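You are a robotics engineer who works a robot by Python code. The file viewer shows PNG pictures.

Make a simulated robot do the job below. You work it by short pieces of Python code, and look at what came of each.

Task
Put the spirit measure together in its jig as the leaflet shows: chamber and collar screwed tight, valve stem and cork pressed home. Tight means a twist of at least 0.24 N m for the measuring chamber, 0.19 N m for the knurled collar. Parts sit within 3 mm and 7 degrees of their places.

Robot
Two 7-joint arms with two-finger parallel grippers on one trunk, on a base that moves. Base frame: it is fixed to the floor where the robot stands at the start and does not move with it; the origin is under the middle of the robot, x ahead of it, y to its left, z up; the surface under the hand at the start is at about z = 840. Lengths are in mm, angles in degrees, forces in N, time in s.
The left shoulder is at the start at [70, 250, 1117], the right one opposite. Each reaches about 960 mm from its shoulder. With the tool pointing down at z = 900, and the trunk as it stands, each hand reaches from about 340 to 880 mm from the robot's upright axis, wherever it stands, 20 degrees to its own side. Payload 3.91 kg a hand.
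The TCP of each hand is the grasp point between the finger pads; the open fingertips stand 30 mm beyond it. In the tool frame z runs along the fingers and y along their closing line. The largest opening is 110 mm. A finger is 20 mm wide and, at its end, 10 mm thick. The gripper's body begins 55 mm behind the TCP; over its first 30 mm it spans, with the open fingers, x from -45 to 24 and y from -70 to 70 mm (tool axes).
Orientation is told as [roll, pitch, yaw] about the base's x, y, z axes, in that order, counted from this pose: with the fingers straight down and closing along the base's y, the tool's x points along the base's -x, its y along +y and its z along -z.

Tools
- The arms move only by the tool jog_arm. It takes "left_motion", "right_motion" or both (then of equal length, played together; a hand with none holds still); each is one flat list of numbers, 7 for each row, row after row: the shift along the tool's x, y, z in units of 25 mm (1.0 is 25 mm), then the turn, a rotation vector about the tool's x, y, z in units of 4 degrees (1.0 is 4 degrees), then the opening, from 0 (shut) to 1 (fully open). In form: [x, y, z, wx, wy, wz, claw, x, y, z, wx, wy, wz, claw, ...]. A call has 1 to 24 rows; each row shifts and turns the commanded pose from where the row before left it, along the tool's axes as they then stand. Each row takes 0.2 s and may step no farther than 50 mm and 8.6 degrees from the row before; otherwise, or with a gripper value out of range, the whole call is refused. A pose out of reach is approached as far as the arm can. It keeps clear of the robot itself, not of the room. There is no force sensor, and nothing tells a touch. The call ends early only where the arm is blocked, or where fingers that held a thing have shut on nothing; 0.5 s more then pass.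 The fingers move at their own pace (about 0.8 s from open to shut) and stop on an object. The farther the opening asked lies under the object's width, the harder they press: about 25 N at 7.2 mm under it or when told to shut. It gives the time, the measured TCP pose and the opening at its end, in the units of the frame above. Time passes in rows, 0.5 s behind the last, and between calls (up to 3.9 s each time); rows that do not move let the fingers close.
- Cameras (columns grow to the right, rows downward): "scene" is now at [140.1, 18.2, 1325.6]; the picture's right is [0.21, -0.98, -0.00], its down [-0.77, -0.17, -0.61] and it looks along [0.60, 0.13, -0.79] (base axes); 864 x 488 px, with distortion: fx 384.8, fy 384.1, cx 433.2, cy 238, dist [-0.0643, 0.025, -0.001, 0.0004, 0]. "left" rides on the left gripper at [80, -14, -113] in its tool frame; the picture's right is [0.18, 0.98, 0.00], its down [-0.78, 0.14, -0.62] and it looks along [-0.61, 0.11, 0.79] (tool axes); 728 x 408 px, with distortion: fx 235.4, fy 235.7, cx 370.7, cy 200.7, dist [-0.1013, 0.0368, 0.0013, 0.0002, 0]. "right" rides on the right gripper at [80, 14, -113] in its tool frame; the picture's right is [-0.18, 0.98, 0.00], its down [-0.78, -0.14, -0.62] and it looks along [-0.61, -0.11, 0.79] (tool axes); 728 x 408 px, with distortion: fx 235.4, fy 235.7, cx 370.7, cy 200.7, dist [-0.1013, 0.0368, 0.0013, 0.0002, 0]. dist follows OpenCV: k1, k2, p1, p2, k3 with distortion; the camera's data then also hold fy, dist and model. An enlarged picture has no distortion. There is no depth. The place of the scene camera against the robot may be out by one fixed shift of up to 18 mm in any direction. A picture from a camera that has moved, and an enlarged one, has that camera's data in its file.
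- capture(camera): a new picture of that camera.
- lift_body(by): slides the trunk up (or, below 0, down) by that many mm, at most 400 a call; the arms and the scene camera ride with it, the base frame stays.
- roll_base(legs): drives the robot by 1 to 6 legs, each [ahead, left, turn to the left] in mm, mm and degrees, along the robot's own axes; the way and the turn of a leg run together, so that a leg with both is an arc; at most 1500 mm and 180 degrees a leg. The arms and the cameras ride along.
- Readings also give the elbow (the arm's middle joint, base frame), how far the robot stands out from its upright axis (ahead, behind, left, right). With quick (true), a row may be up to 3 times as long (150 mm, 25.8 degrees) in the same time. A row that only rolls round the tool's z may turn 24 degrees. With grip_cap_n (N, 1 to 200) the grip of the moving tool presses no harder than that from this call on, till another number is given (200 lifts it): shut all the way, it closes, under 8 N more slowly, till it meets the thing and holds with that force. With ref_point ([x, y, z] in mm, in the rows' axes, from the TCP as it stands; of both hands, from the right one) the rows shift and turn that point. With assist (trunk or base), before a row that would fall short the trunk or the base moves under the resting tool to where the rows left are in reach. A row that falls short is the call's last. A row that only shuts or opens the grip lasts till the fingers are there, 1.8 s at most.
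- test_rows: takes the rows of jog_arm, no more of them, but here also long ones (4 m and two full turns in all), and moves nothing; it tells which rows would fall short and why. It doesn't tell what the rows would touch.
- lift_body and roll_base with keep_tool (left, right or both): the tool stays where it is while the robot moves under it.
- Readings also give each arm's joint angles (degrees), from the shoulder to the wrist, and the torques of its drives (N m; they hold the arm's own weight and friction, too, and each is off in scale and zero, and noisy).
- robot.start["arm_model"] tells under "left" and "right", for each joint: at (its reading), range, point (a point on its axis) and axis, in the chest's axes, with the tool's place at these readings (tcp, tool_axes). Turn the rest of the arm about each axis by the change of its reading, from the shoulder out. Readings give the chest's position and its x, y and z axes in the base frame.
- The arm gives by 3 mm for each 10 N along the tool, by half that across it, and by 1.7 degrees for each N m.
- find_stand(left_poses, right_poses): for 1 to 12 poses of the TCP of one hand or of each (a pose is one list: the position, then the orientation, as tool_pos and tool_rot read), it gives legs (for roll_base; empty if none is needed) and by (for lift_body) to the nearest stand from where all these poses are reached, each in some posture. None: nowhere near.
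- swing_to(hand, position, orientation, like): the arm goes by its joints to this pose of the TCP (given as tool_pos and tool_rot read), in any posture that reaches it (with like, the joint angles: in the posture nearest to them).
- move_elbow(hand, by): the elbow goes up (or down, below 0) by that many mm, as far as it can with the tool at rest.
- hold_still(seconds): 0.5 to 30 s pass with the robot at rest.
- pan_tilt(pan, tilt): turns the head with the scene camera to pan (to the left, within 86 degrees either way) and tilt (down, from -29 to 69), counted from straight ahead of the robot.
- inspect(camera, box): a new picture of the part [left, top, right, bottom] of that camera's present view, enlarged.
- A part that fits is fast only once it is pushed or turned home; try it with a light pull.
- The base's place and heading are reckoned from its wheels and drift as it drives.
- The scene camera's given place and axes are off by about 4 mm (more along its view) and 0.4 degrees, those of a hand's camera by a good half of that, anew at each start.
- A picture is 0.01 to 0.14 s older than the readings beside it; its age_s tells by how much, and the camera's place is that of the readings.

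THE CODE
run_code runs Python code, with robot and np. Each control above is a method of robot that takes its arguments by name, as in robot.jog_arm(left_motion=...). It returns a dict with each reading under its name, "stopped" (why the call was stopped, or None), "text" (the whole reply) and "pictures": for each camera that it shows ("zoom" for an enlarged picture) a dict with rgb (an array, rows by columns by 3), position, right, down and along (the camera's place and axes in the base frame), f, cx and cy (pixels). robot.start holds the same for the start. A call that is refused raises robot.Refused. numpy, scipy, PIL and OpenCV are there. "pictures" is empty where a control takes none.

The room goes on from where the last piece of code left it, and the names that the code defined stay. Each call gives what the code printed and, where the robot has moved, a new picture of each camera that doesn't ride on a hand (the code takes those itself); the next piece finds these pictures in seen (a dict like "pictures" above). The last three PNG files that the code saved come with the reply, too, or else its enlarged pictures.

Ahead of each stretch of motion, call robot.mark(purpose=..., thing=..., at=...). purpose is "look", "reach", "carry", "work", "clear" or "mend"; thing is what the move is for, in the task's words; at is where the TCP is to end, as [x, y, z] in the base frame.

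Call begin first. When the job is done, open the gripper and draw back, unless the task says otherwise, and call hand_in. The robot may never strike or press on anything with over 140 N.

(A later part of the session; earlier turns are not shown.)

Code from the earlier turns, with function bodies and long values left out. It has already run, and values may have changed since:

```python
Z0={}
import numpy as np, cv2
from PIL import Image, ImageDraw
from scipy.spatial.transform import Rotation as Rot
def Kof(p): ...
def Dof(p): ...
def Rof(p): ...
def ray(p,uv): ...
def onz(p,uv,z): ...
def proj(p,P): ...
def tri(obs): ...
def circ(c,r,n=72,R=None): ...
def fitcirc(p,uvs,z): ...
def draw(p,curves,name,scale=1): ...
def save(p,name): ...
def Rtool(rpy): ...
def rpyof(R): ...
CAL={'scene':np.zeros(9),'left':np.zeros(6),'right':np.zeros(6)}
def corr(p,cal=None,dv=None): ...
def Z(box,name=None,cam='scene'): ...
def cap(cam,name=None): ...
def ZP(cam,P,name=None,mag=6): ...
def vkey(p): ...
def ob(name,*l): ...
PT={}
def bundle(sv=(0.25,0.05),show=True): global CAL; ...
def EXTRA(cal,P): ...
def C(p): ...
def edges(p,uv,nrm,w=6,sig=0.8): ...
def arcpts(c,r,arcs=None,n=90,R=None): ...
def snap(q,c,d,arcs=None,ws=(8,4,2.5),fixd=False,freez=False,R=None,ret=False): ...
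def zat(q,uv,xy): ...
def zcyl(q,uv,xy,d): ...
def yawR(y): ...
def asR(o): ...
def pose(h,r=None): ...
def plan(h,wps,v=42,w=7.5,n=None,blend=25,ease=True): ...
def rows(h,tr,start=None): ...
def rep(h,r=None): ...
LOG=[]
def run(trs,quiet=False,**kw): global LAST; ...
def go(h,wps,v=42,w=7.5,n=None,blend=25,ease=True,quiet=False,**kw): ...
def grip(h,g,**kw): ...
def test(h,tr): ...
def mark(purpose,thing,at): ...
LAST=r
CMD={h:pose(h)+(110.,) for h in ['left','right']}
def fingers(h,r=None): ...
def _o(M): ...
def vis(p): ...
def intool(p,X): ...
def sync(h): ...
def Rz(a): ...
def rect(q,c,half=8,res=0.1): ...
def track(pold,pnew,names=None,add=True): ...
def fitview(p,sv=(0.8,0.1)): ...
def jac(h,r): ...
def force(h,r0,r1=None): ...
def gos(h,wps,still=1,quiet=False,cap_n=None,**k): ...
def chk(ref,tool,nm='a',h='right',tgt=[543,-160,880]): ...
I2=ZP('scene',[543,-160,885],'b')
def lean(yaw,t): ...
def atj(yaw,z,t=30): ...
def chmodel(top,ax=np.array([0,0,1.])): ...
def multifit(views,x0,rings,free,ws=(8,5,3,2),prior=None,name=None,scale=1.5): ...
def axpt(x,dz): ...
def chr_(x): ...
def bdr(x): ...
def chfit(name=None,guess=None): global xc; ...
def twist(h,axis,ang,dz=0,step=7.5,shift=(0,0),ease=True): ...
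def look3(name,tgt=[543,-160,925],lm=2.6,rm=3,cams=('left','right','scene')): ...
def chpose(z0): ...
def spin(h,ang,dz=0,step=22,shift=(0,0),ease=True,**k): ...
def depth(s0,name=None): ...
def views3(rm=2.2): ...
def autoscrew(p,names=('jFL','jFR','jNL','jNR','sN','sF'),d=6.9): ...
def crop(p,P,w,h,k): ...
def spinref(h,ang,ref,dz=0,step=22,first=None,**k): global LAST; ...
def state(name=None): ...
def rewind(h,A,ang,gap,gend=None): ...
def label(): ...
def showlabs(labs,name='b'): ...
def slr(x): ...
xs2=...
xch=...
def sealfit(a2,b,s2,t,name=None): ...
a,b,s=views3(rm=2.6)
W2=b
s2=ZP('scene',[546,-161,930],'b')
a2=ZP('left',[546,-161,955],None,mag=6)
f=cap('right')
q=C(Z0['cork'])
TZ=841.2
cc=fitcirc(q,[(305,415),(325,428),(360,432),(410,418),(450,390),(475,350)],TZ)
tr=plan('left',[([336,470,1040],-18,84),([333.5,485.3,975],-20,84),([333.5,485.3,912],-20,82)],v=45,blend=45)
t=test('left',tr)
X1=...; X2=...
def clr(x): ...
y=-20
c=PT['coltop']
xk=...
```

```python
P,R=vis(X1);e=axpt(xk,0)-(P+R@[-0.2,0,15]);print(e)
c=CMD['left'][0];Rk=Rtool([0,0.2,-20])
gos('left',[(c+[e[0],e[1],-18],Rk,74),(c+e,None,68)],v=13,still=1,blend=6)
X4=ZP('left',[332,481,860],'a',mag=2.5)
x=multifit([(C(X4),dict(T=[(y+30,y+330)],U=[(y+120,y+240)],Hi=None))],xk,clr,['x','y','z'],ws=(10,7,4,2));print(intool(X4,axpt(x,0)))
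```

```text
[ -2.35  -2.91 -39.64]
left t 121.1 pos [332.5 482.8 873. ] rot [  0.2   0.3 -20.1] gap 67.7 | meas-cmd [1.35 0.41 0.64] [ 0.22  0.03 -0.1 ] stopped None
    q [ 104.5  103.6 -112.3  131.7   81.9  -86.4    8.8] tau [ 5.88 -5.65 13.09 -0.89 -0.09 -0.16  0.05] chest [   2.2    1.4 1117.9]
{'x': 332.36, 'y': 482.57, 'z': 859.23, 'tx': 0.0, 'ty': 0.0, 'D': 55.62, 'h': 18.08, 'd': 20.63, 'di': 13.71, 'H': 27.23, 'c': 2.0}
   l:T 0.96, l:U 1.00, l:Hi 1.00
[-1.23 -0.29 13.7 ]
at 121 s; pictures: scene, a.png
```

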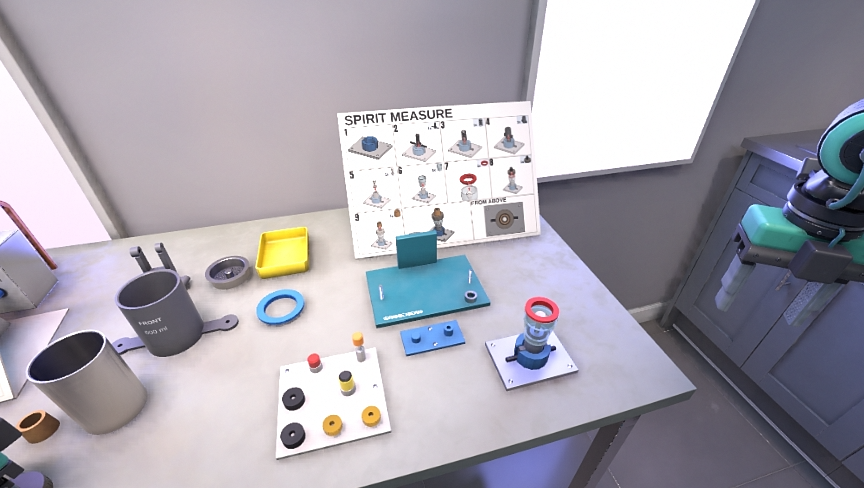

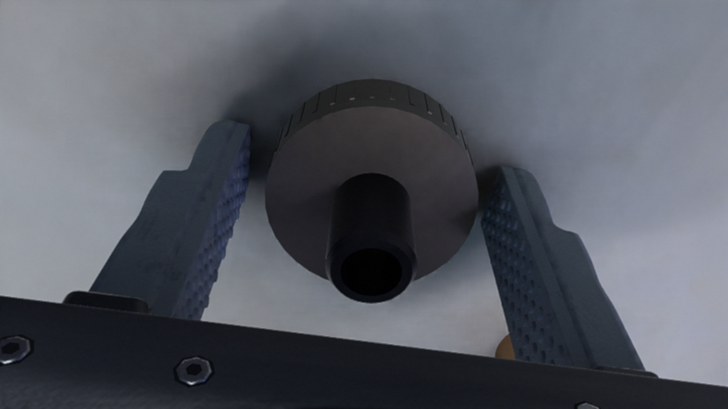

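```python
c,Rc,_=CMD['left'];c2=c+Rc@[-0.9,-0.2,-0.3]
run({'left':[(c2,Rc,62),(c2,Rc,0)]},grip_cap_n=10)
if 52<LAST['left_finger_gap']<57:
    tr=plan('left',[([c2[0],c2[1]-5,1035],-18,None),([545.5,-161.5,1025],72,None),([545.5,-161.5,990],72,None)],v=47,w=8.3,blend=35)
    t=test('left',tr)
    if 'every row' in t['text']:
        mark('carry','knurled collar',[546,-161.3,975])
        run({'left':tr+[tr[-1]]*2})
        Y1=ZP('left',[546,-161,930],'a',mag=2.2);Y2=ZP('right',[546,-161,915],'b',mag=2.6);Y3=ZP('scene',[546,-161,915]);Y4=ZP('scene',[546,-161,965],'c')
        print(track(W2,Y2),fitview(Y2));print(track(I2,Y3),fitview(Y3))
        for n in ['jFL','jFR','jNL','jNR']: print(n,proj(C(Y1),PT[n]))
```

```text
left t 122.5 pos [332.2 481.3 874.4] rot [  0.2  -0.1 -20.2] gap 55.5 | meas-cmd [ 0.27 -0.6   1.75] [ 0.08 -0.35 -0.2 ] stopped None
    q [ 104.5  103.7 -112.1  131.8   81.8  -86.2    8.8] tau [ 5.63 -5.27 13.   -0.8   0.03 -0.32  0.16] chest [   2.1    1.4 1117.9]
21 rows: every row is in reach
left t 128.0 pos [ 542.7 -159.8  990.1] rot [ 0.1 -0.3 71.9] gap 55.5 | meas-cmd [-2.8  1.7  0.1] [ 0.32  0.   -0.1 ] stopped None
    q [ 107.5   -4.7 -102.    77.6  109.7  -81.3  150.8] tau [29.67  7.23 14.61 -3.78 -0.06 -0.18  0.15] chest [   4.1   -3.1 1118.4]
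[('jFR', 0.92, -2.2, -0.1), ('jNL', 0.97, -2.1, -0.6), ('jNR', 0.98, -2.2, -0.1)] (array([ 1.21,  0.11,  0.19,  0.03, -0.08, -0.07]), 0.46)
[('jFL', 0.92, -0.2, 0.1), ('jNR', 0.98, -0.1, 0.0)] (array([ 0.08, -0.01, -0.06,  0.01, -0.01, -0.01]), 0.26)
jFL [347.57 250.22]
jFR [257.05  74.79]
jNL [463.15 205.79]
jNR [397.05   4.46]
at 128 s; pictures: scene, a.png, b.png, c.png
```

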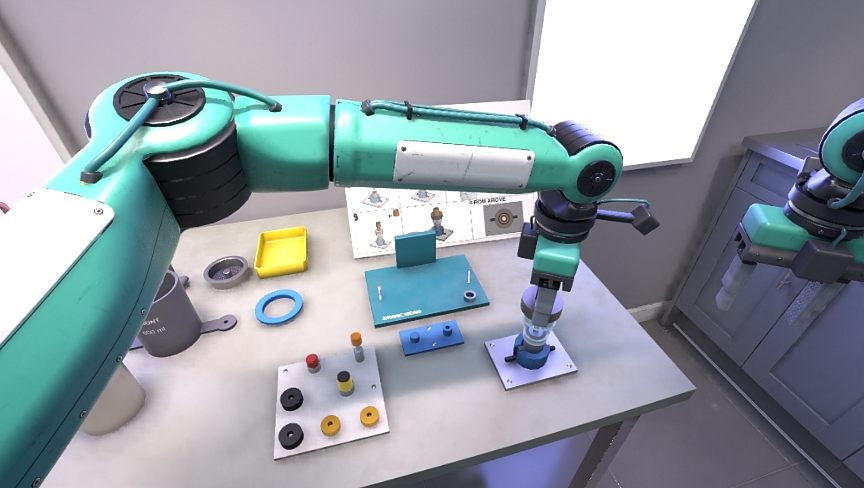

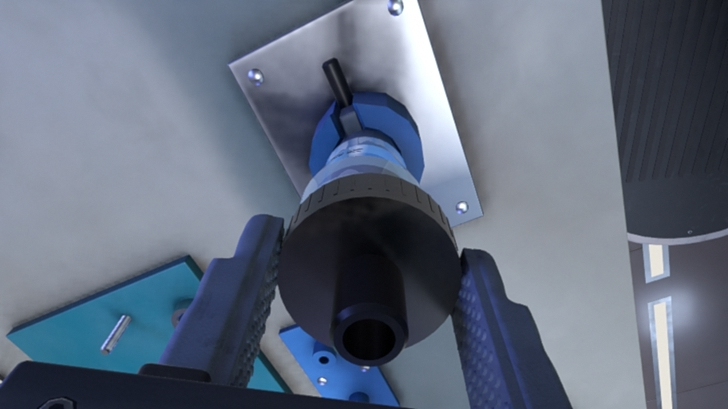

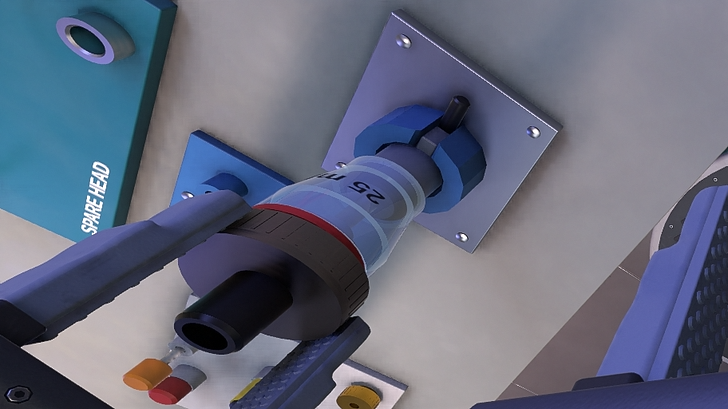

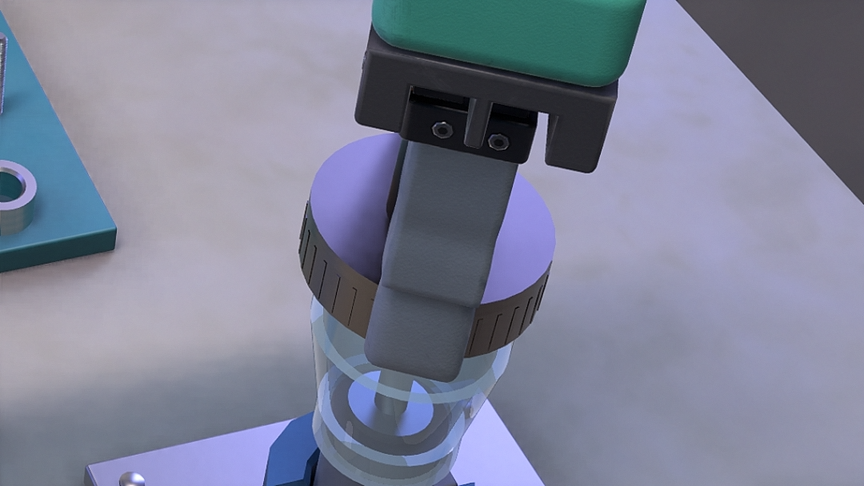

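```python
ob('jFR',Y1,(255.5,76.5));ob('jNL',Y1,(462,207.5));ob('jNR',Y1,(396,6.5));print(fitview(Y1))
KT=np.array([-0.3,0,14.5])
def colviews(ref=None):
    a=ZP('left',[546,-161,930],None,mag=2.2);b=ZP('right',[546,-161,915],None,mag=2.6);s=ZP('scene',[546,-161,915]);s2=ZP('scene',[546,-161,950]);b2=ZP('right',[546,-161,965],None,mag=4)
    if track(W2,b): fitview(b)
    if track(I2,s): fitview(s)
    ok=bool(ref is not None and track(ref,a))
    if ok: fitview(a)
    return (a if ok else None),b2,s2
def colfit(ref=None,name=None,tilt=True,ws=(9,6,4,3,2)):
    a,b2,s2=colviews(ref)
    P,R=vis(a) if a is not None else pose('left');t=P+R@KT;y=rpyof(R)[2]
    V=[(C(b2),dict(T=None,Bt=[(210,330)],U=[(200,340)],Hi=None)),(C(s2),dict(T=None,Bt=[(90,225)]))]
    if a is not None: V.append((C(a),dict(T=[(y+30,y+70),(y+110,y+250),(y+290,y+330)],Bt=[(y+130,y+230)],Hi=None)))
    x=multifit(V,dict(xk,x=t[0],y=t[1],z=t[2]),clr,['x','y','z']+(['tx','ty'] if tilt else []),ws=ws,name=name,prior=dict(tx=1,ty=1) if tilt else None)
    xh=multifit([(C(b2),dict(Bo=[(210,330)],Bi=[(210,330)],Co=[(200,340)],Ci=[(200,340)],Do=[(200,340)])),(C(s2),dict(Bo=[(90,230)],Co=[(80,240)],Ci=[(80,240)],Do=[(80,240)]))],xch,chr_,['x','y','z','tx','ty'],ws=(6,4,3,2),prior=dict(tx=1,ty=1))
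    print('collar mouth',axpt(x,-18.08),'rim',axpt(xh,0),'collar top above rim',round(x['z']-xh['z'],2))
    if a is not None: print('in tool',intool(a,axpt(x,0)))
    return x,xh
x,xh=colfit(Y1,'a')
```

```text
(array([-0.48, -0.43, -0.28, -0.03,  0.03,  0.01]), 0.46)
{'x': 543.97, 'y': -159.59, 'z': 975.46, 'tx': 0.76, 'ty': -0.08, 'D': 55.62, 'h': 18.08, 'd': 20.63, 'di': 13.71, 'H': 27.23, 'c': 2.0}
   r:T 0.66, r:Bt 0.97, r:U 0.97, r:Hi 1.00, s:T 0.74, s:Bt 0.88, l:T 0.98, l:Bt 1.00, l:Hi 1.00
{'x': 546.01, 'y': -161.35, 'z': 950.89, 'tx': -0.08, 'ty': 0.03, 'D': 47.71, 'Di': 41.52, 'h1': 15.94, 'h2': 45.95, 'h3': 55.96, 'd': 36.26, 'di': 29.92}
   r:Bo 0.93, r:Bi 1.00, r:Co 0.97, r:Ci 1.00, r:Do 1.00, s:Bo 0.89, s:Co 0.97, s:Ci 1.00, s:Do 1.00
collar mouth [ 543.99 -159.36  957.38] rim [ 546.01 -161.35  950.89] collar top above rim 24.57
in tool [-1.13 -0.48 14.48]
at 128 s; pictures: a.png
```

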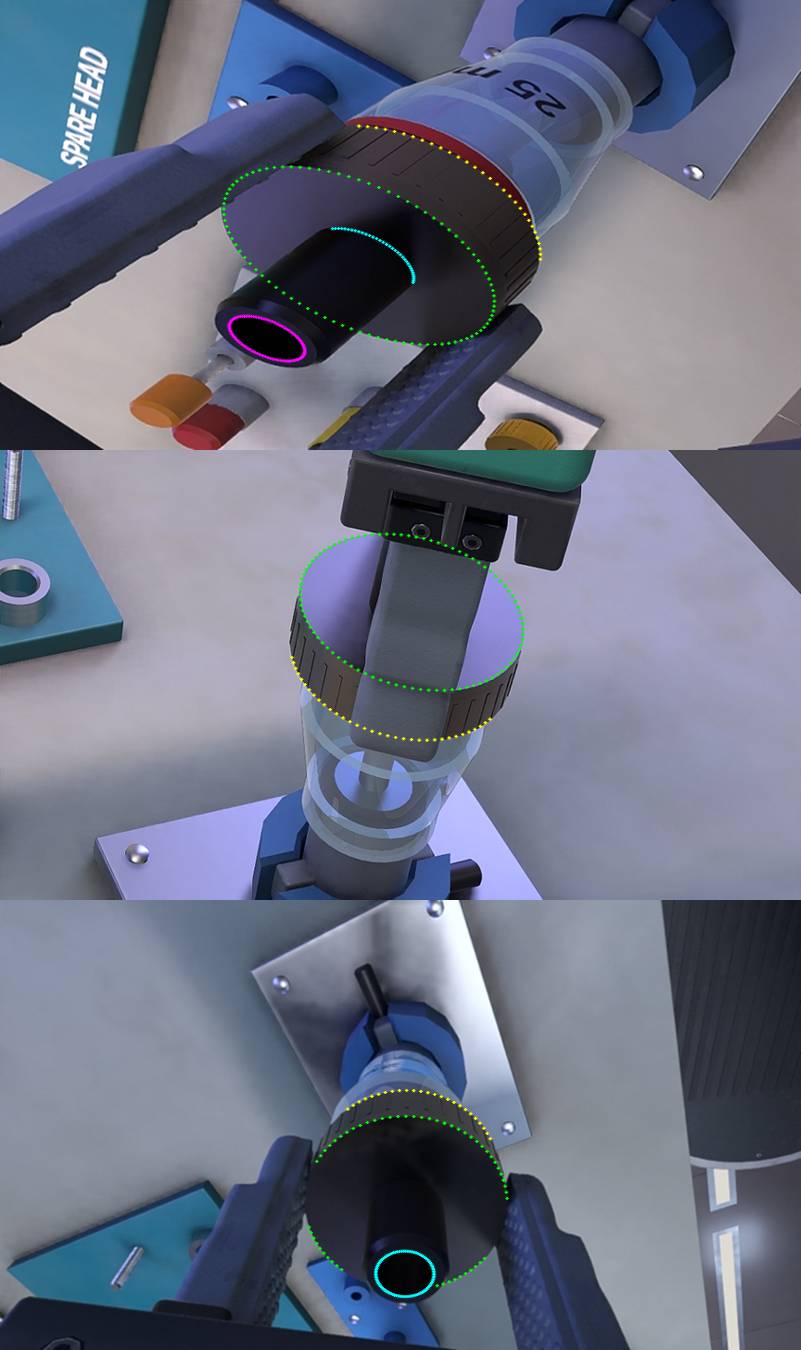

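```python
KT=np.array([-1.1,-0.45,14.5])
c,Rc,_=CMD['left'];Rx=Rot.from_rotvec(np.radians([-0.6,0,0])).as_matrix()
gos('left',[(c+[2.1,-1.6,-1.0],Rx@Rc,None)],v=2.5,w=1,still=1)
r0=LAST
x,xh=colfit(Y1);e=axpt(xh,0)+[0.2,0,0]-axpt(x,-18.08);print(e)
if np.linalg.norm(e[:2])<1.3:
    c=CMD['left'][0]
    gos('left',[(c+[e[0]*.8,e[1]*.8,-0.8],None,None),(c+[e[0]*.8,e[1]*.8,-8],None,None)],v=2.6,blend=.5,still=0)
    print(force('left',r0));x,xh=colfit(Y1,'a')
```

```text
left t 128.8 pos [ 548.  -160.6  989.6] rot [-0.2  0.6 71.8] gap 55.5 | meas-cmd [0.4 2.5 0.6] [-0.03 -0.   -0.2 ] stopped None
    q [ 107.    -4.5 -101.7   77.1  109.6  -80.9  150.2] tau [29.75  5.73 14.37 -3.75 -0.03 -0.27  0.04] chest [   4.1   -3.  1118.4]
{'x': 548.3, 'y': -160.46, 'z': 974.98, 'tx': -0.13, 'ty': 0.19, 'D': 55.62, 'h': 18.08, 'd': 20.63, 'di': 13.71, 'H': 27.23, 'c': 2.0}
   r:T 0.74, r:Bt 0.93, r:U 1.00, r:Hi 1.00, s:T 0.61, s:Bt 0.68, l:T 0.86, l:Bt 1.00, l:Hi 0.89
{'x': 546.06, 'y': -161.33, 'z': 950.84, 'tx': -0.1, 'ty': 0.08, 'D': 47.71, 'Di': 41.52, 'h1': 15.94, 'h2': 45.95, 'h3': 55.96, 'd': 36.26, 'di': 29.92}
   r:Bo 0.97, r:Bi 1.00, r:Co 0.97, r:Ci 1.00, r:Do 1.00, s:Bo 0.94, s:Co 0.97, s:Ci 1.00, s:Do 1.00
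collar mouth [ 548.24 -160.5   956.9 ] rim [ 546.06 -161.33  950.84] collar top above rim 24.14
in tool [-1.15 -0.59 15.03]
[-1.98 -0.82 -6.06]
at 129 s; pictures: scene, 511_zoom.png, 513_zoom.png, 515_zoom.png
```

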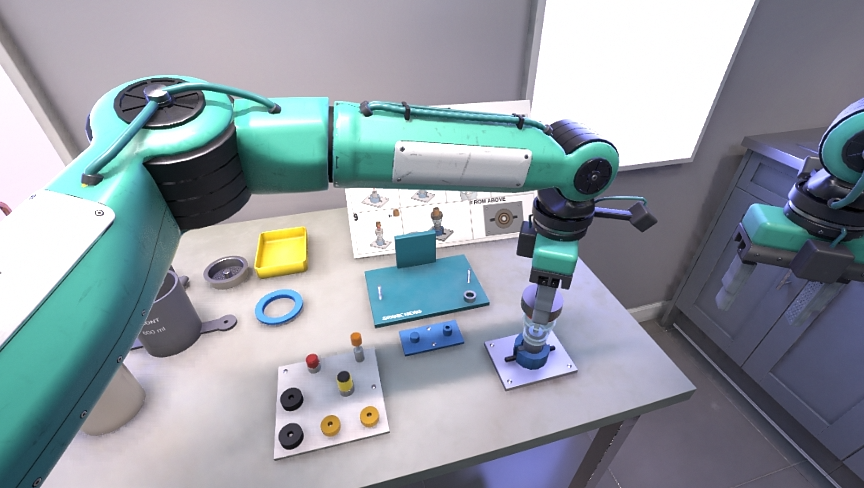

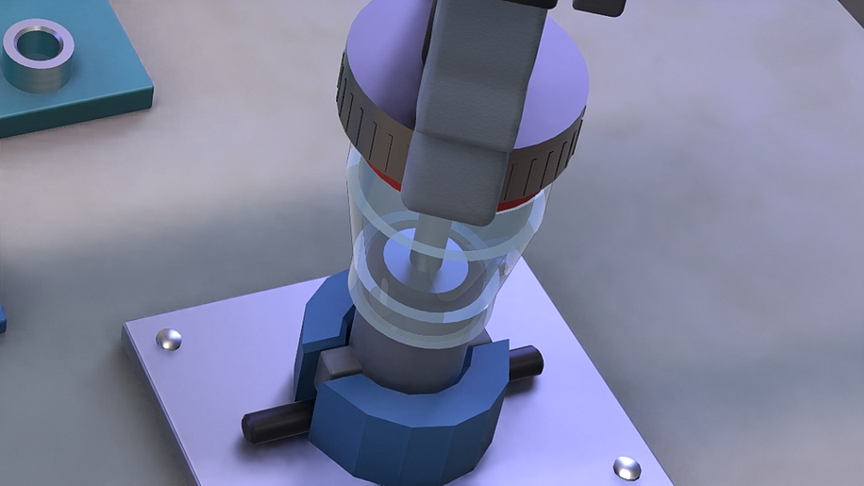

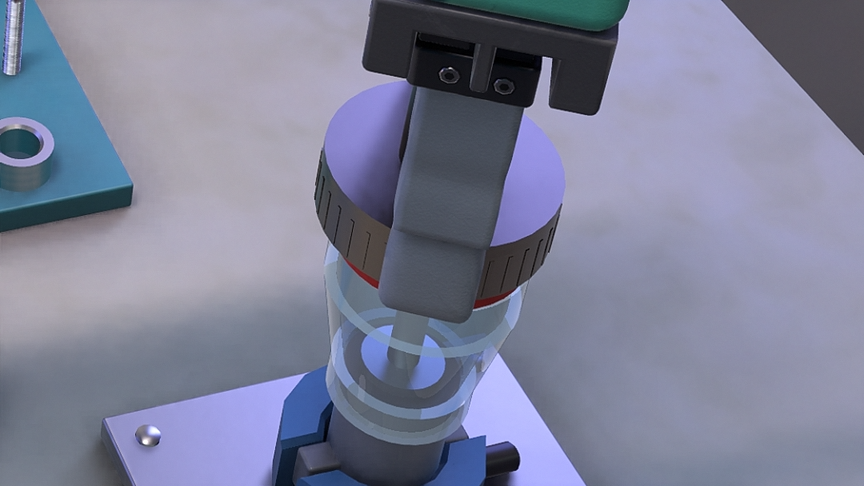

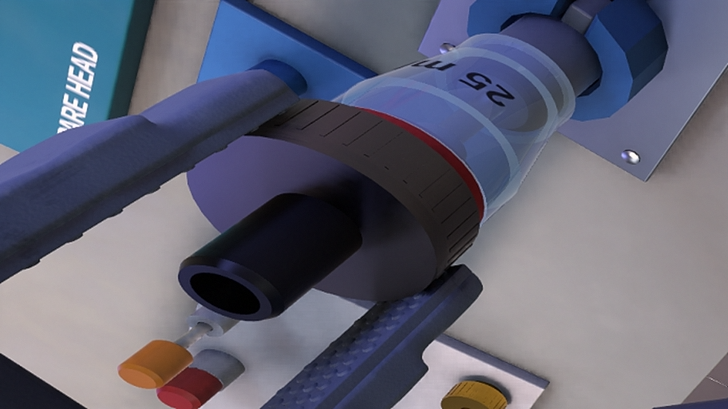

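```python
c=CMD['left'][0]
gos('left',[(c+[-1.7,-0.7,-0.8],None,None)],v=2.5,still=0)
x,xh=colfit(Y1);e=axpt(xh,0)+[0.2,0,0]-axpt(x,-18.08);print(e)
if np.linalg.norm(e[:2])<1.3:
    c=CMD['left'][0]
    gos('left',[(c+[e[0]*.7,e[1]*.7,-0.6],None,None),(c+[e[0]*.7,e[1]*.7,-7],None,None)],v=2.6,blend=.5,still=0)
    print(force('left',r0))
x,xh=colfit(Y1,'a')
```

```text
left t 129.2 pos [ 545.6 -161.6  991. ] rot [-0.2  0.6 71.8] gap 55.5 | meas-cmd [-0.3  2.2  2.8] [-0.03 -0.   -0.2 ] stopped None
    q [ 107.    -4.6 -101.7   77.3  109.6  -80.8  150.5] tau [30.84  6.2  14.83 -3.75 -0.03 -0.16  0.17] chest [   4.1   -3.1 1118.4]
{'x': 546.38, 'y': -161.83, 'z': 974.78, 'tx': 0.0, 'ty': -0.01, 'D': 55.62, 'h': 18.08, 'd': 20.63, 'di': 13.71, 'H': 27.23, 'c': 2.0}
   r:T 0.77, r:Bt 0.87, r:U 0.97, r:Hi 1.00, s:T 0.80, s:Bt 0.74, l:T 0.98, l:Bt 1.00, l:Hi 1.00
{'x': 545.96, 'y': -161.37, 'z': 950.91, 'tx': -0.04, 'ty': -0.0, 'D': 47.71, 'Di': 41.52, 'h1': 15.94, 'h2': 45.95, 'h3': 55.96, 'd': 36.26, 'di': 29.92}
   r:Bo 0.93, r:Bi 1.00, r:Co 1.00, r:Ci 1.00, r:Do 1.00, s:Bo 0.89, s:Co 0.97, s:Ci 1.00, s:Do 1.00
collar mouth [ 546.38 -161.83  956.7 ] rim [ 545.96 -161.37  950.91] collar top above rim 23.87
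in tool [-0.96 -0.44 14.08]
[-0.22  0.46 -5.79]
left t 130.4 pos [ 546.2 -162.7  983.3] rot [-0.2  0.6 71.8] gap 55.5 | meas-cmd [0.45 0.78 2.1 ] [-0.03 -0.   -0.2 ] stopped None
    q [ 106.5   -4.6 -102.    77.6  109.1  -80.3  150.7] tau [29.89  6.26 14.63 -3.58 -0.07 -0.11  0.12] chest [   4.2   -3.1 1118.4]
[ 0.34 -0.6   0.32]
{'x': 545.63, 'y': -162.25, 'z': 967.9, 'tx': 1.54, 'ty': -0.37, 'D': 55.62, 'h': 18.08, 'd': 20.63, 'di': 13.71, 'H': 27.23, 'c': 2.0}
   r:T 0.78, r:Bt 1.00, r:U 0.97, r:Hi 1.00, s:T 0.72, s:Bt 0.79, l:T 0.98, l:Bt 1.00, l:Hi 1.00
{'x': 545.99, 'y': -161.39, 'z': 950.91, 'tx': -0.05, 'ty': 0.01, 'D': 47.71, 'Di': 41.52, 'h1': 15.94, 'h2': 45.95, 'h3': 55.96, 'd': 36.26, 'di': 29.92}
   r:Bo 1.00, r:Bi 1.00, r:Co 1.00, r:Ci 1.00, r:Do 1.00, s:Bo 0.89, s:Co 0.97, s:Ci 1.00, s:Do 1.00
collar mouth [ 545.74 -161.76  949.83] rim [ 545.99 -161.39  950.91] collar top above rim 16.99
in tool [-0.75 -0.44 14.26]
at 130 s; pictures: scene, a.png
```

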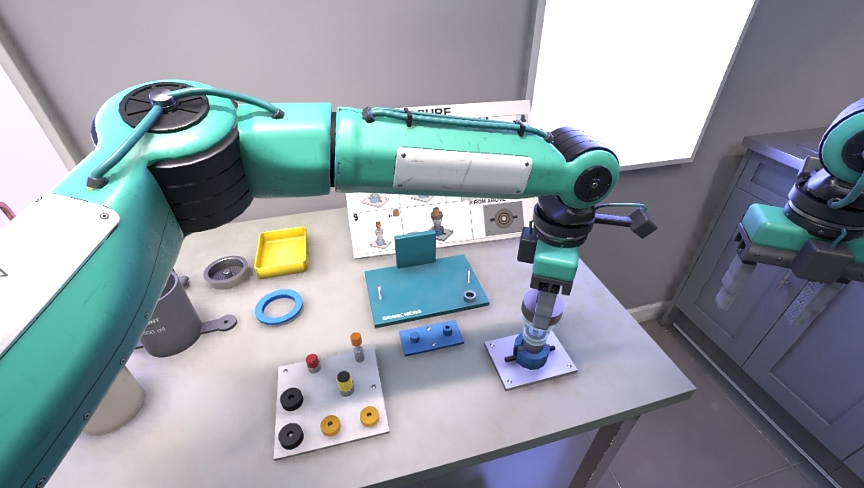

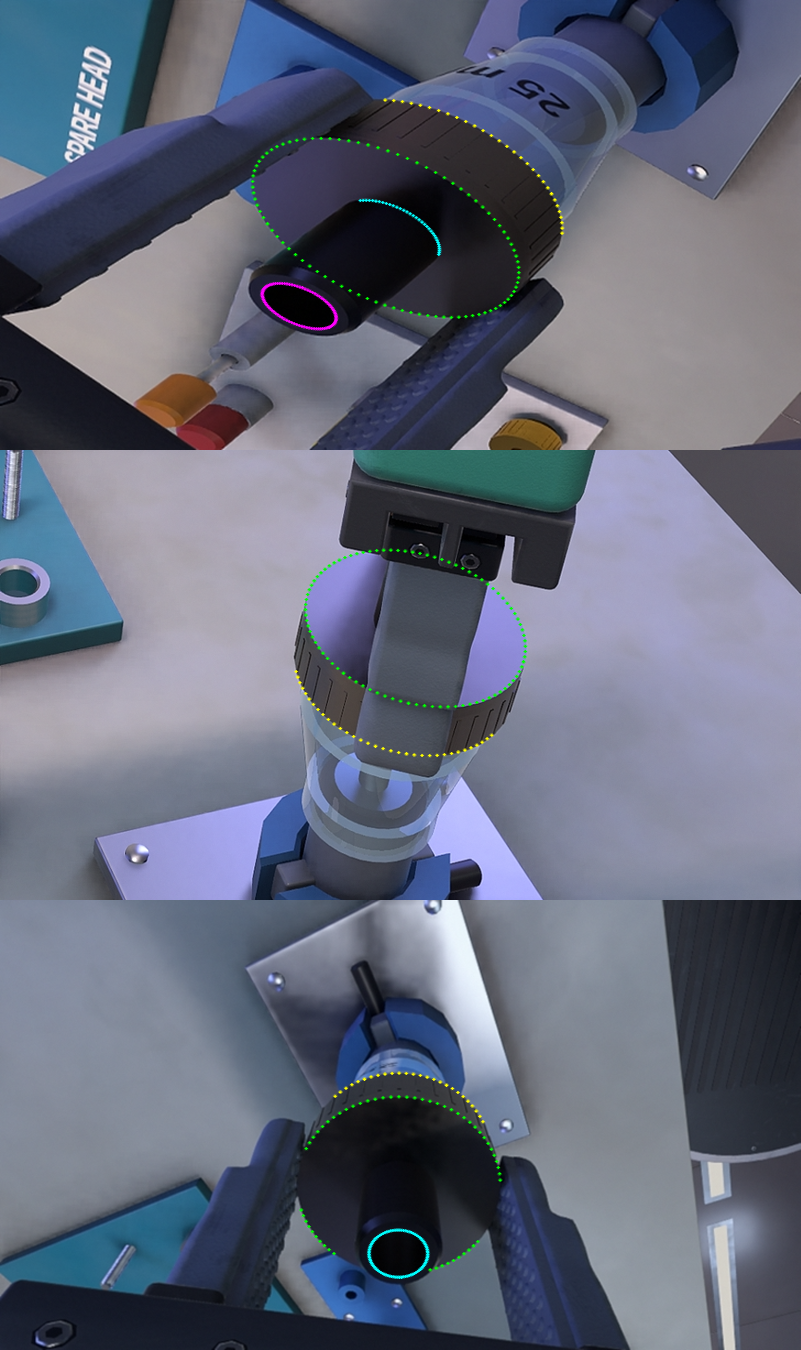

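```python
c=CMD['left'][0]
gos('left',[(c+[0.2,0.7,-4],None,None)],v=2.6,still=0)
F=force('left',r0);print(F);x,xh=colfit(Y1,'a')
```

```text
left t 131.1 pos [ 547.  -162.1  977.6] rot [-0.1  0.5 71.9] gap 55.5 | meas-cmd [1.05 0.68 0.4 ] [ 0.09  0.06 -0.1 ] stopped None
    q [ 106.1   -4.7 -102.2   77.3  108.9  -80.2  150.5] tau [30.09  6.66 14.8  -3.98 -0.09 -0.15  0.14] chest [   4.1   -3.1 1118.4]
[ 0.56 -0.33  1.04]
{'x': 547.03, 'y': -162.08, 'z': 963.42, 'tx': 0.77, 'ty': 0.58, 'D': 55.62, 'h': 18.08, 'd': 20.63, 'di': 13.71, 'H': 27.23, 'c': 2.0}
   r:T 0.79, r:Bt 1.00, r:U 1.00, r:Hi 1.00, s:T 0.81, s:Bt 0.85, l:T 0.98, l:Bt 1.00, l:Hi 1.00
{'x': 546.87, 'y': -162.0, 'z': 951.1, 'tx': 0.54, 'ty': 0.47, 'D': 47.71, 'Di': 41.52, 'h1': 15.94, 'h2': 45.95, 'h3': 55.96, 'd': 36.26, 'di': 29.92}
   r:Bo 0.97, r:Bi 0.97, r:Co 1.00, r:Ci 1.00, r:Do 1.00, s:Bo 0.71, s:Co 0.97, s:Ci 1.00, s:Do 0.97
collar mouth [ 546.85 -161.84  945.34] rim [ 546.87 -162.    951.1 ] collar top above rim 12.32
in tool [-1.01 -0.53 14.6 ]
at 131 s; pictures: scene, a.png
```

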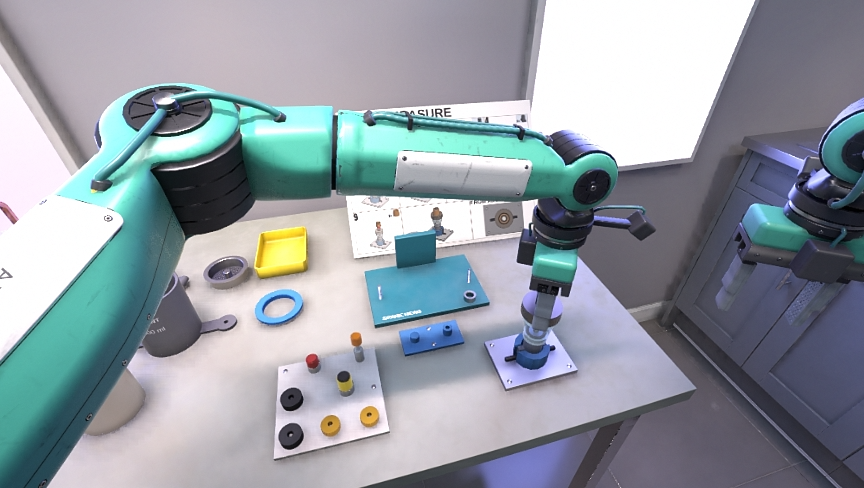

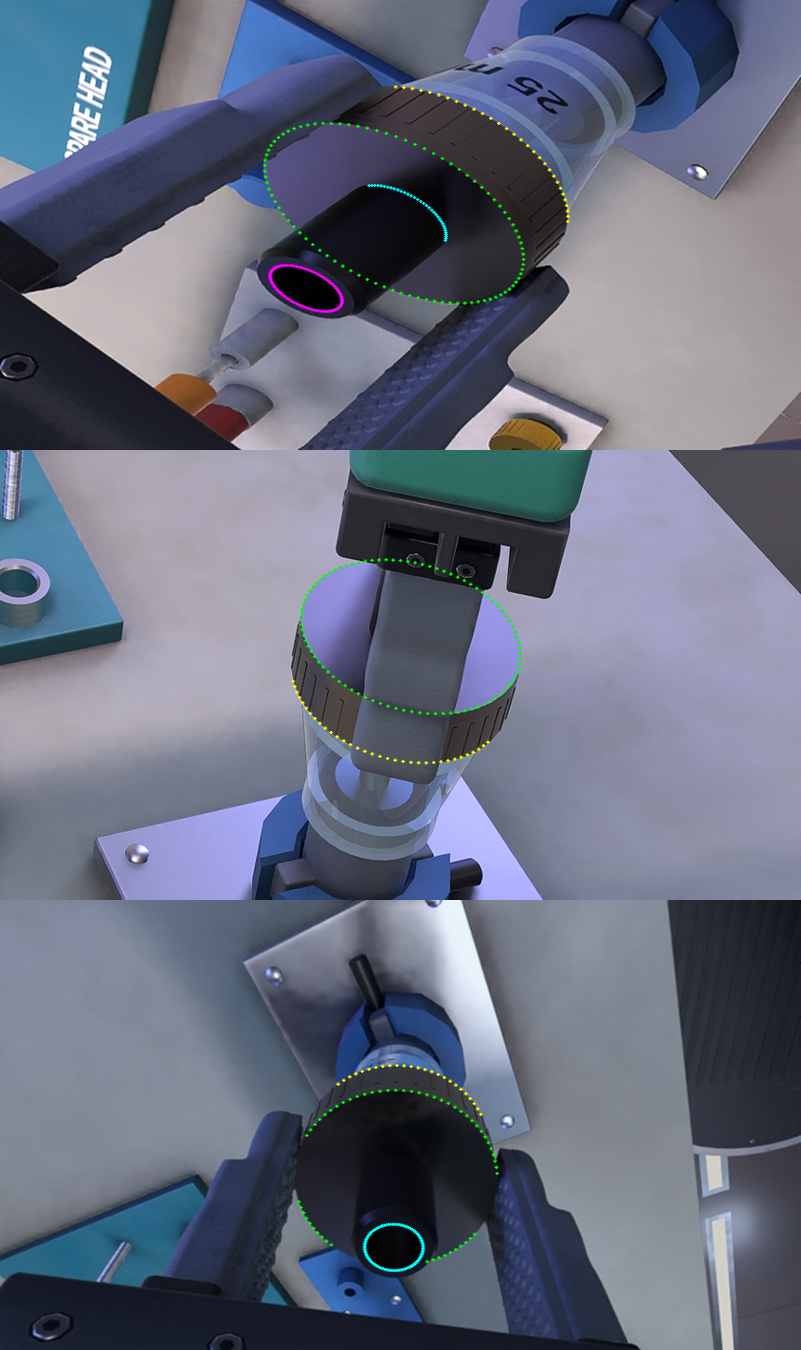

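```python
c,Rc,_=CMD['left']
gos('left',[(c+[-0.7,0.5,-2.6],Rtool([0,0.1,72]),None)],v=2.8,w=1,still=0)
F=force('left',r0);print(F);x,xh=colfit(Y1)
base7L=np.mean([l[0]['left_joint torques'][6] for l in LOG[:30]]);print('baseline',base7L,np.std([l[0]['left_joint torques'][6] for l in LOG[:30]]))
def labelL(): return Z([310,100,430,168],None,'left')
labs=[labelL()];tot=0
if F[2]<-1.5:
    mark('work','knurled collar',[546,-161.3,974])
    spinref('left',66,[-0.9,-0.3,0],dz=-0.4,step=22);tot+=66;labs.append(labelL());print(force('left',r0))
x,xh=colfit(None,'a');showlabs(labs)
```

```text
left t 131.6 pos [ 545.4 -162.5  978.4] rot [-0.4  0.  71.9] gap 55.5 | meas-cmd [ 0.15 -0.22  3.8 ] [-0.03 -0.41 -0.1 ] stopped None
    q [ 106.3   -5.  -102.4   77.4  108.6  -80.3  150.9] tau [28.67  5.29 12.63 -3.58 -0.1  -0.17  0.07] chest [   3.6   -2.9 1118.6]
[ 0.71 -0.29 -4.02]
{'x': 546.12, 'y': -162.3, 'z': 963.3, 'tx': 0.83, 'ty': 0.15, 'D': 55.62, 'h': 18.08, 'd': 20.63, 'di': 13.71, 'H': 27.23, 'c': 2.0}
   r:T 0.79, r:Bt 1.00, r:U 0.97, r:Hi 1.00, s:T 0.83, s:Bt 0.94, l:T 0.96, l:Bt 1.00, l:Hi 1.00
{'x': 546.12, 'y': -162.02, 'z': 950.91, 'tx': 0.55, 'ty': 0.04, 'D': 47.71, 'Di': 41.52, 'h1': 15.94, 'h2': 45.95, 'h3': 55.96, 'd': 36.26, 'di': 29.92}
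   r:Bo 0.93, r:Bi 0.97, r:Co 1.00, r:Ci 1.00, r:Do 1.00, s:Bo 0.63, s:Co 0.97, s:Ci 1.00, s:Do 1.00
collar mouth [ 546.07 -162.04  945.22] rim [ 546.12 -162.02  950.91] collar top above rim 12.39
in tool [-1.16 -0.56 14.44]
baseline 0.08366666666666668 0.024287628309262493
left t 132.7 pos [ 545.9 -162.3  977.2] rot [-0.2 -0.2  6.1] gap 55.5 | meas-cmd [ 1.02 -0.99  3.  ] [-0.08 -0.25  0.1 ] stopped None
    q [102.8  -4.  -98.   77.7 104.1 -83.9  86.3] tau [28.53  6.55 13.3  -2.99 -0.19 -0.58  0.06] chest [   3.9   -3.3 1117.9]
[ 0.18  1.69 -2.24]
{'x': 546.48, 'y': -161.29, 'z': 963.05, 'tx': 0.13, 'ty': -0.16, 'D': 55.62, 'h': 18.08, 'd': 20.63, 'di': 13.71, 'H': 27.23, 'c': 2.0}
   r:T 0.68, r:Bt 0.77, r:U 0.54, r:Hi 0.59, s:T 0.81, s:Bt 0.97
{'x': 546.56, 'y': -161.17, 'z': 950.91, 'tx': 0.05, 'ty': 0.41, 'D': 47.71, 'Di': 41.52, 'h1': 15.94, 'h2': 45.95, 'h3': 55.96, 'd': 36.26, 'di': 29.92}
   r:Bo 0.97, r:Bi 0.73, r:Co 1.00, r:Ci 1.00, r:Do 1.00, s:Bo 0.94, s:Co 0.97, s:Ci 1.00, s:Do 1.00
collar mouth [ 546.53 -161.25  944.97] rim [ 546.56 -161.17  950.91] collar top above rim 12.13
at 133 s; pictures: scene, a.png, b.png
```

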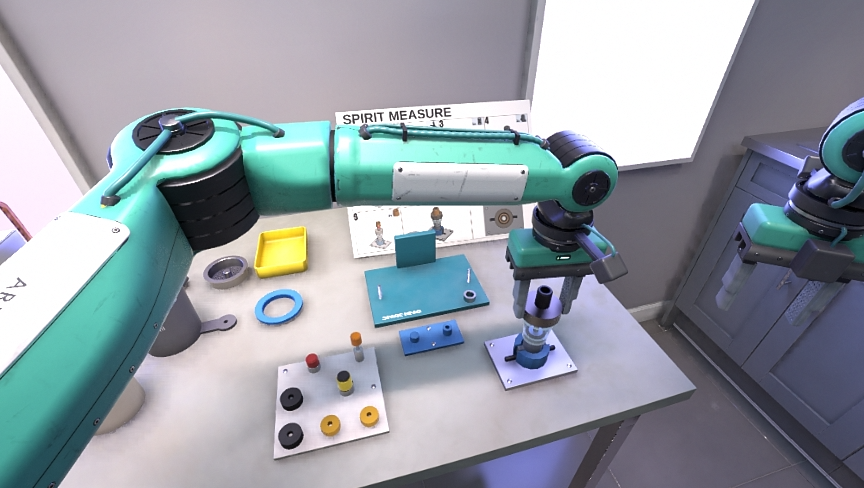

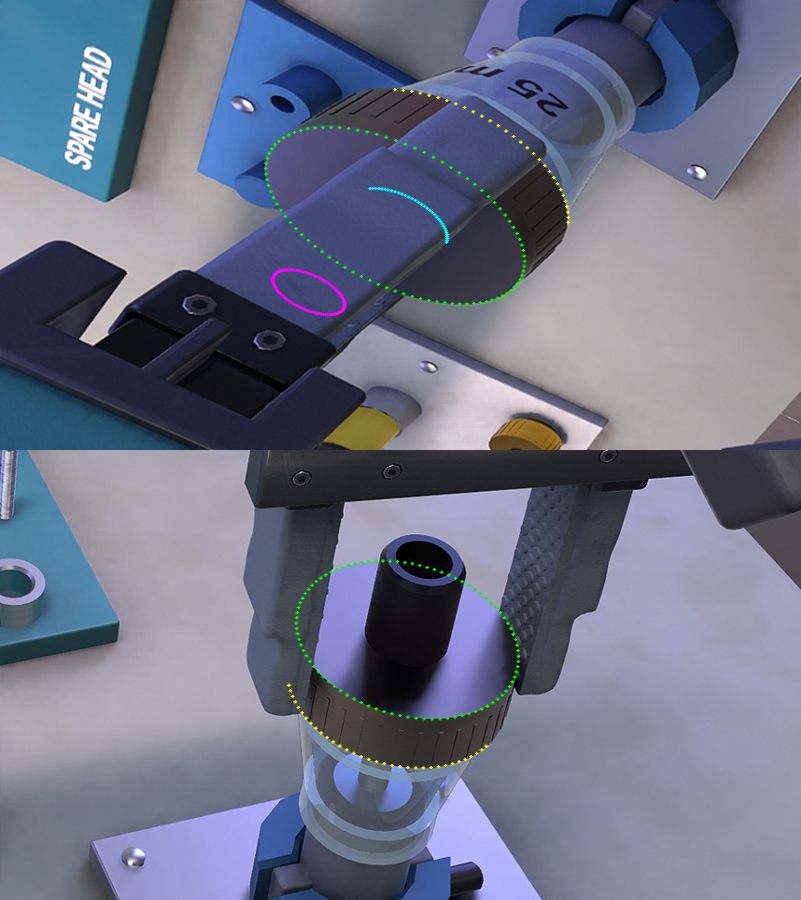

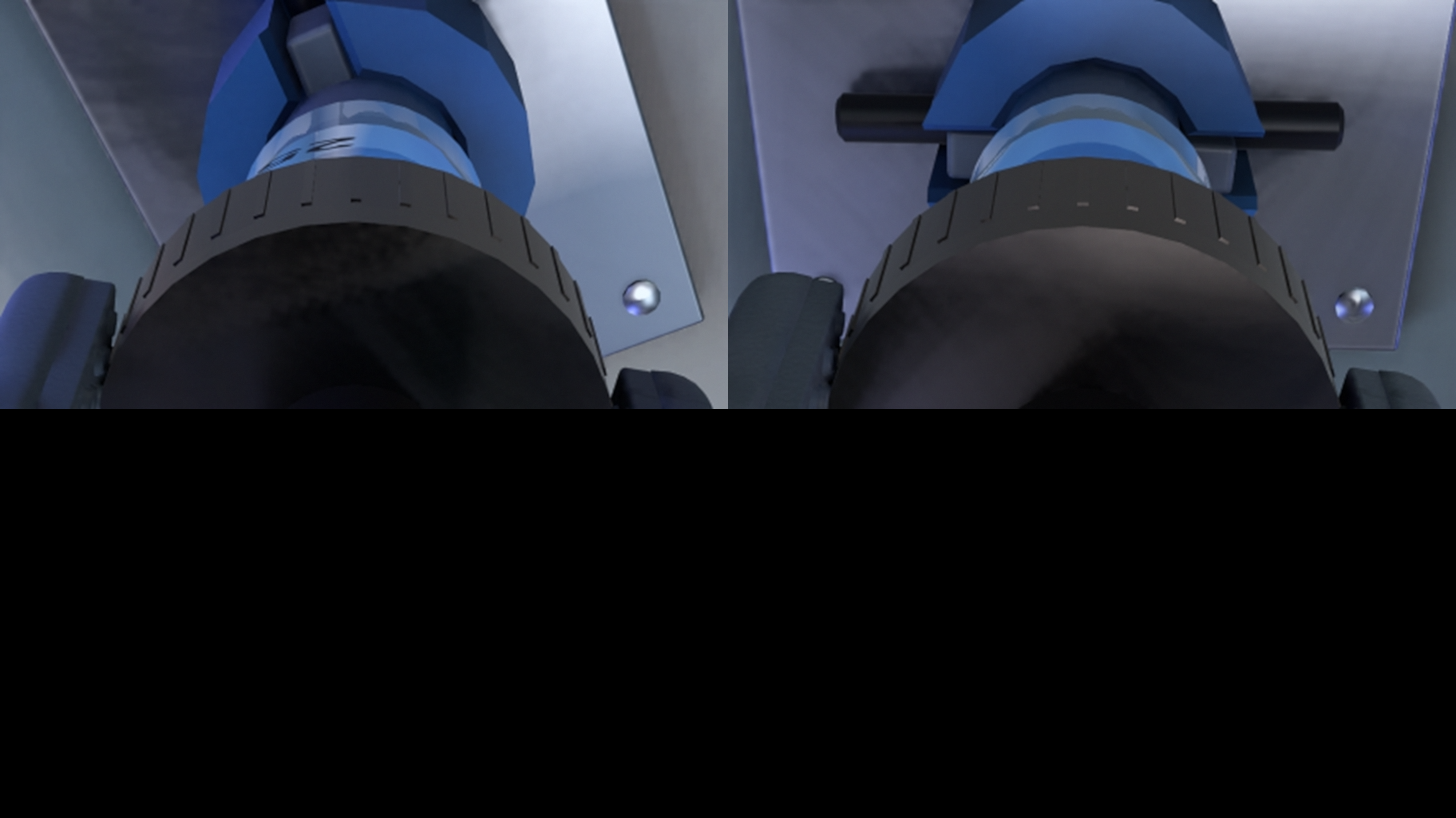

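```python
for ang in (115,69,63):
    spinref('left',ang,[-0.9,-0.3,0],dz=-2.0*ang/360,step=23);tot+=ang;labs.append(labelL());print('   ',tot,force('left',r0))
    if LAST['left_joint torques'][6]<-0.06 or LAST['stopped']: break
x,xh=colfit(None,'a');showlabs(labs)
```

```text
left t 134.1 pos [ 546.7 -159.6  977.3] rot [  -0.3   -0.1 -109. ] gap 55.6 | meas-cmd [0.31 1.16 3.74] [ 0.1   0.29 -0.  ] stopped None
    q [ 97.8  -3.5 -92.   77.5  98.1 -89.1 -28.1] tau [28.84  2.79 13.74 -2.41  0.05 -0.38  0.07] chest [   3.7   -2.1 1117.7]
    181 [-1.52 -0.32 -2.19]
left t 135.0 pos [ 546.3 -161.4  978.1] rot [  -0.4   -0.1 -178.1] gap 55.6 | meas-cmd [-0.42  0.39  4.92] [ 0.49  0.08 -0.1 ] stopped None
    q [ 96.4  -4.  -90.2  77.   96.3 -91.1 -97.1] tau [29.98  3.82 15.61 -2.01 -0.17  0.16  0.11] chest [   3.5   -2.2 1117.1]
    250 [-0.14 -2.66  1.22]
left t 136.1 pos [ 546.  -161.2  977.6] rot [  0.1   0.1 118.9] gap 55.6 | meas-cmd [0.02 1.25 4.77] [-0.04  0.01 -0.1 ] stopped None
    q [  95.5   -3.7  -88.6   77.3   94.9  -91.9 -159.9] tau [28.83  2.69 14.23 -1.95 -0.02 -0.38  0.03] chest [   4.1   -2.6 1114. ]
    313 [-1.55 -0.44 -1.27]
{'x': 546.05, 'y': -160.56, 'z': 961.35, 'tx': -0.22, 'ty': 0.01, 'D': 55.62, 'h': 18.08, 'd': 20.63, 'di': 13.71, 'H': 27.23, 'c': 2.0}
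   r:T 0.78, r:Bt 0.93, r:U 1.00, r:Hi 1.00, s:T 0.72, s:Bt 0.82
{'x': 545.89, 'y': -160.61, 'z': 950.8, 'tx': -0.34, 'ty': 0.0, 'D': 47.71, 'Di': 41.52, 'h1': 15.94, 'h2': 45.95, 'h3': 55.96, 'd': 36.26, 'di': 29.92}
   r:Bo 0.97, r:Bi 0.93, r:Co 0.97, r:Ci 1.00, r:Do 1.00, s:Bo 0.94, s:Co 0.97, s:Ci 1.00, s:Do 1.00
collar mouth [ 546.05 -160.63  943.27] rim [ 545.89 -160.61  950.8 ] collar top above rim 10.55
at 136 s; pictures: scene, a.png, b.png
```

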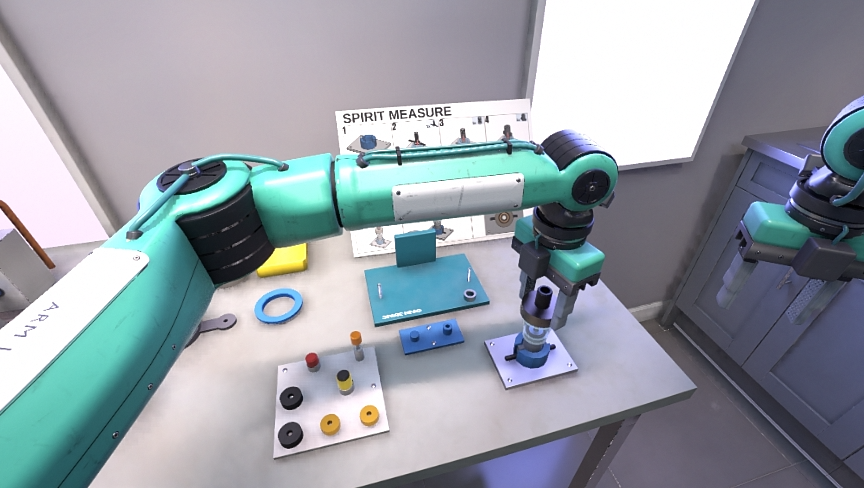

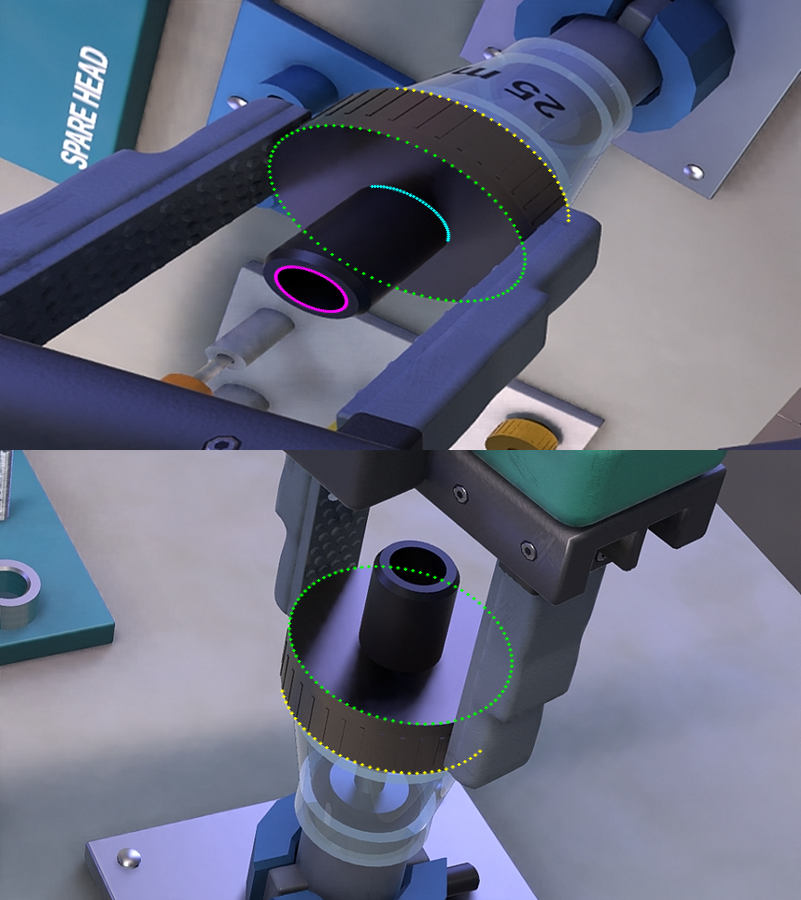

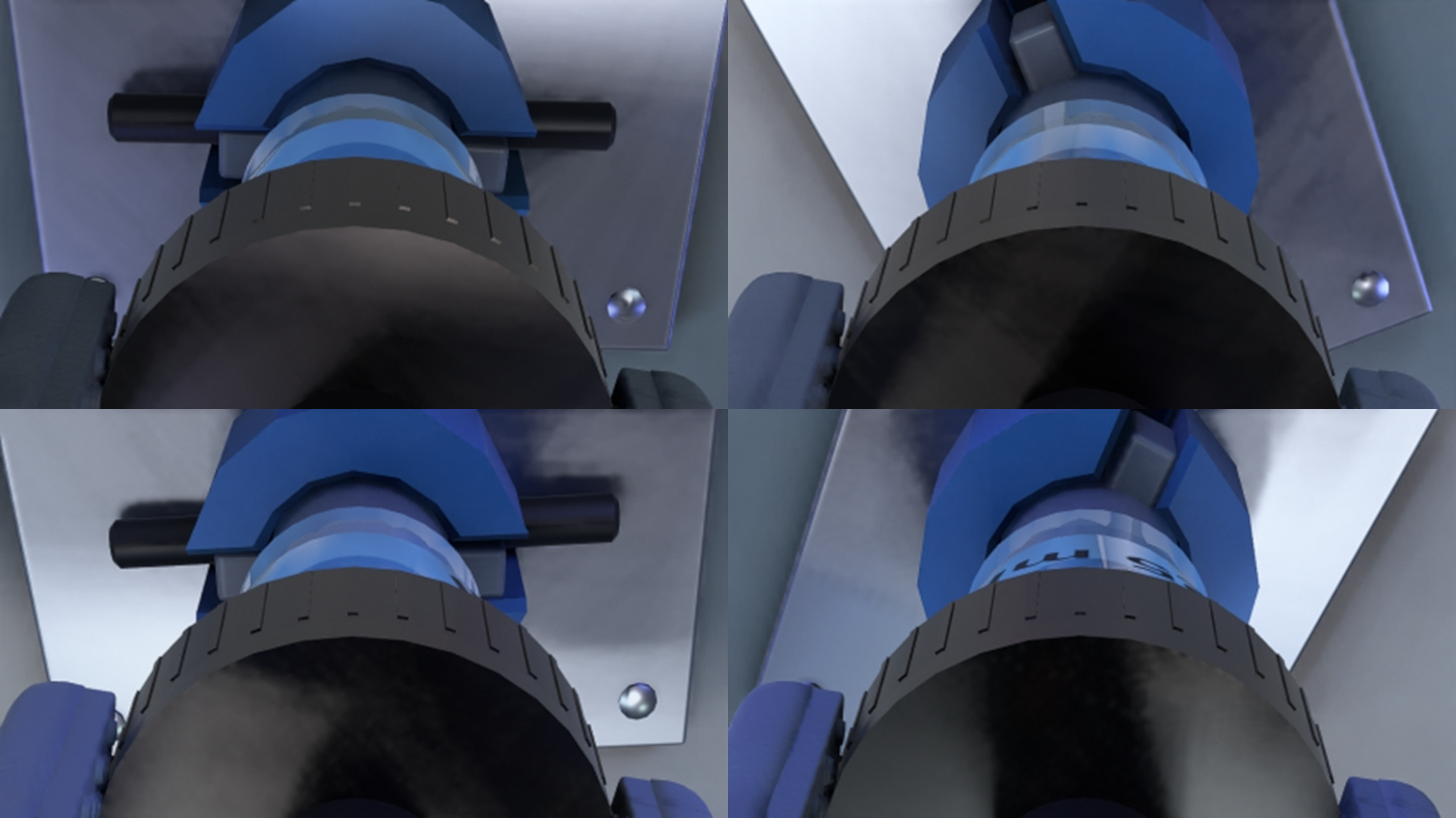

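```python
p,R,g=CMD['left'];A=p+R@[-0.9,-0.3,0]
mark('reach','knurled collar',A+[0,0,3])
rewind('left',A+[-0.2,-0.2,0.8],324,71,66)
KT=np.array([0,0,14.8])
x,xh=colfit(Y1,'a')
```

```text
left t 140.3 pos [ 547.3 -160.   975.6] rot [ 0.2  0.1 83.3] gap 67.3 | meas-cmd [1.69 1.72 1.97] [0.02 0.18 0.3 ] stopped None
    q [ 106.8   -4.9 -103.4   77.2  109.9  -79.8  161.6] tau [29.72  6.91 14.77 -3.78  0.05 -0.12  0.12] chest [   3.2   -2.9 1115.8]
{'x': 545.93, 'y': -160.82, 'z': 961.44, 'tx': 0.25, 'ty': 0.14, 'D': 55.62, 'h': 18.08, 'd': 20.63, 'di': 13.71, 'H': 27.23, 'c': 2.0}
   r:T 0.86, r:Bt 1.00, r:U 0.97, r:Hi 1.00, s:T 0.73, s:Bt 0.88, l:T 0.96, l:Bt 1.00, l:Hi 0.88
{'x': 545.97, 'y': -161.02, 'z': 950.91, 'tx': -0.02, 'ty': 0.1, 'D': 47.71, 'Di': 41.52, 'h1': 15.94, 'h2': 45.95, 'h3': 55.96, 'd': 36.26, 'di': 29.92}
   r:Bo 0.97, r:Bi 0.93, r:Co 0.97, r:Ci 1.00, r:Do 1.00, s:Bo 0.74, s:Co 0.95, s:Ci 1.00, s:Do 1.00
collar mouth [ 545.89 -160.74  943.36] rim [ 545.97 -161.02  950.91] collar top above rim 10.54
in tool [ 0.09  0.38 14.35]
at 140 s; pictures: scene, a.png
```

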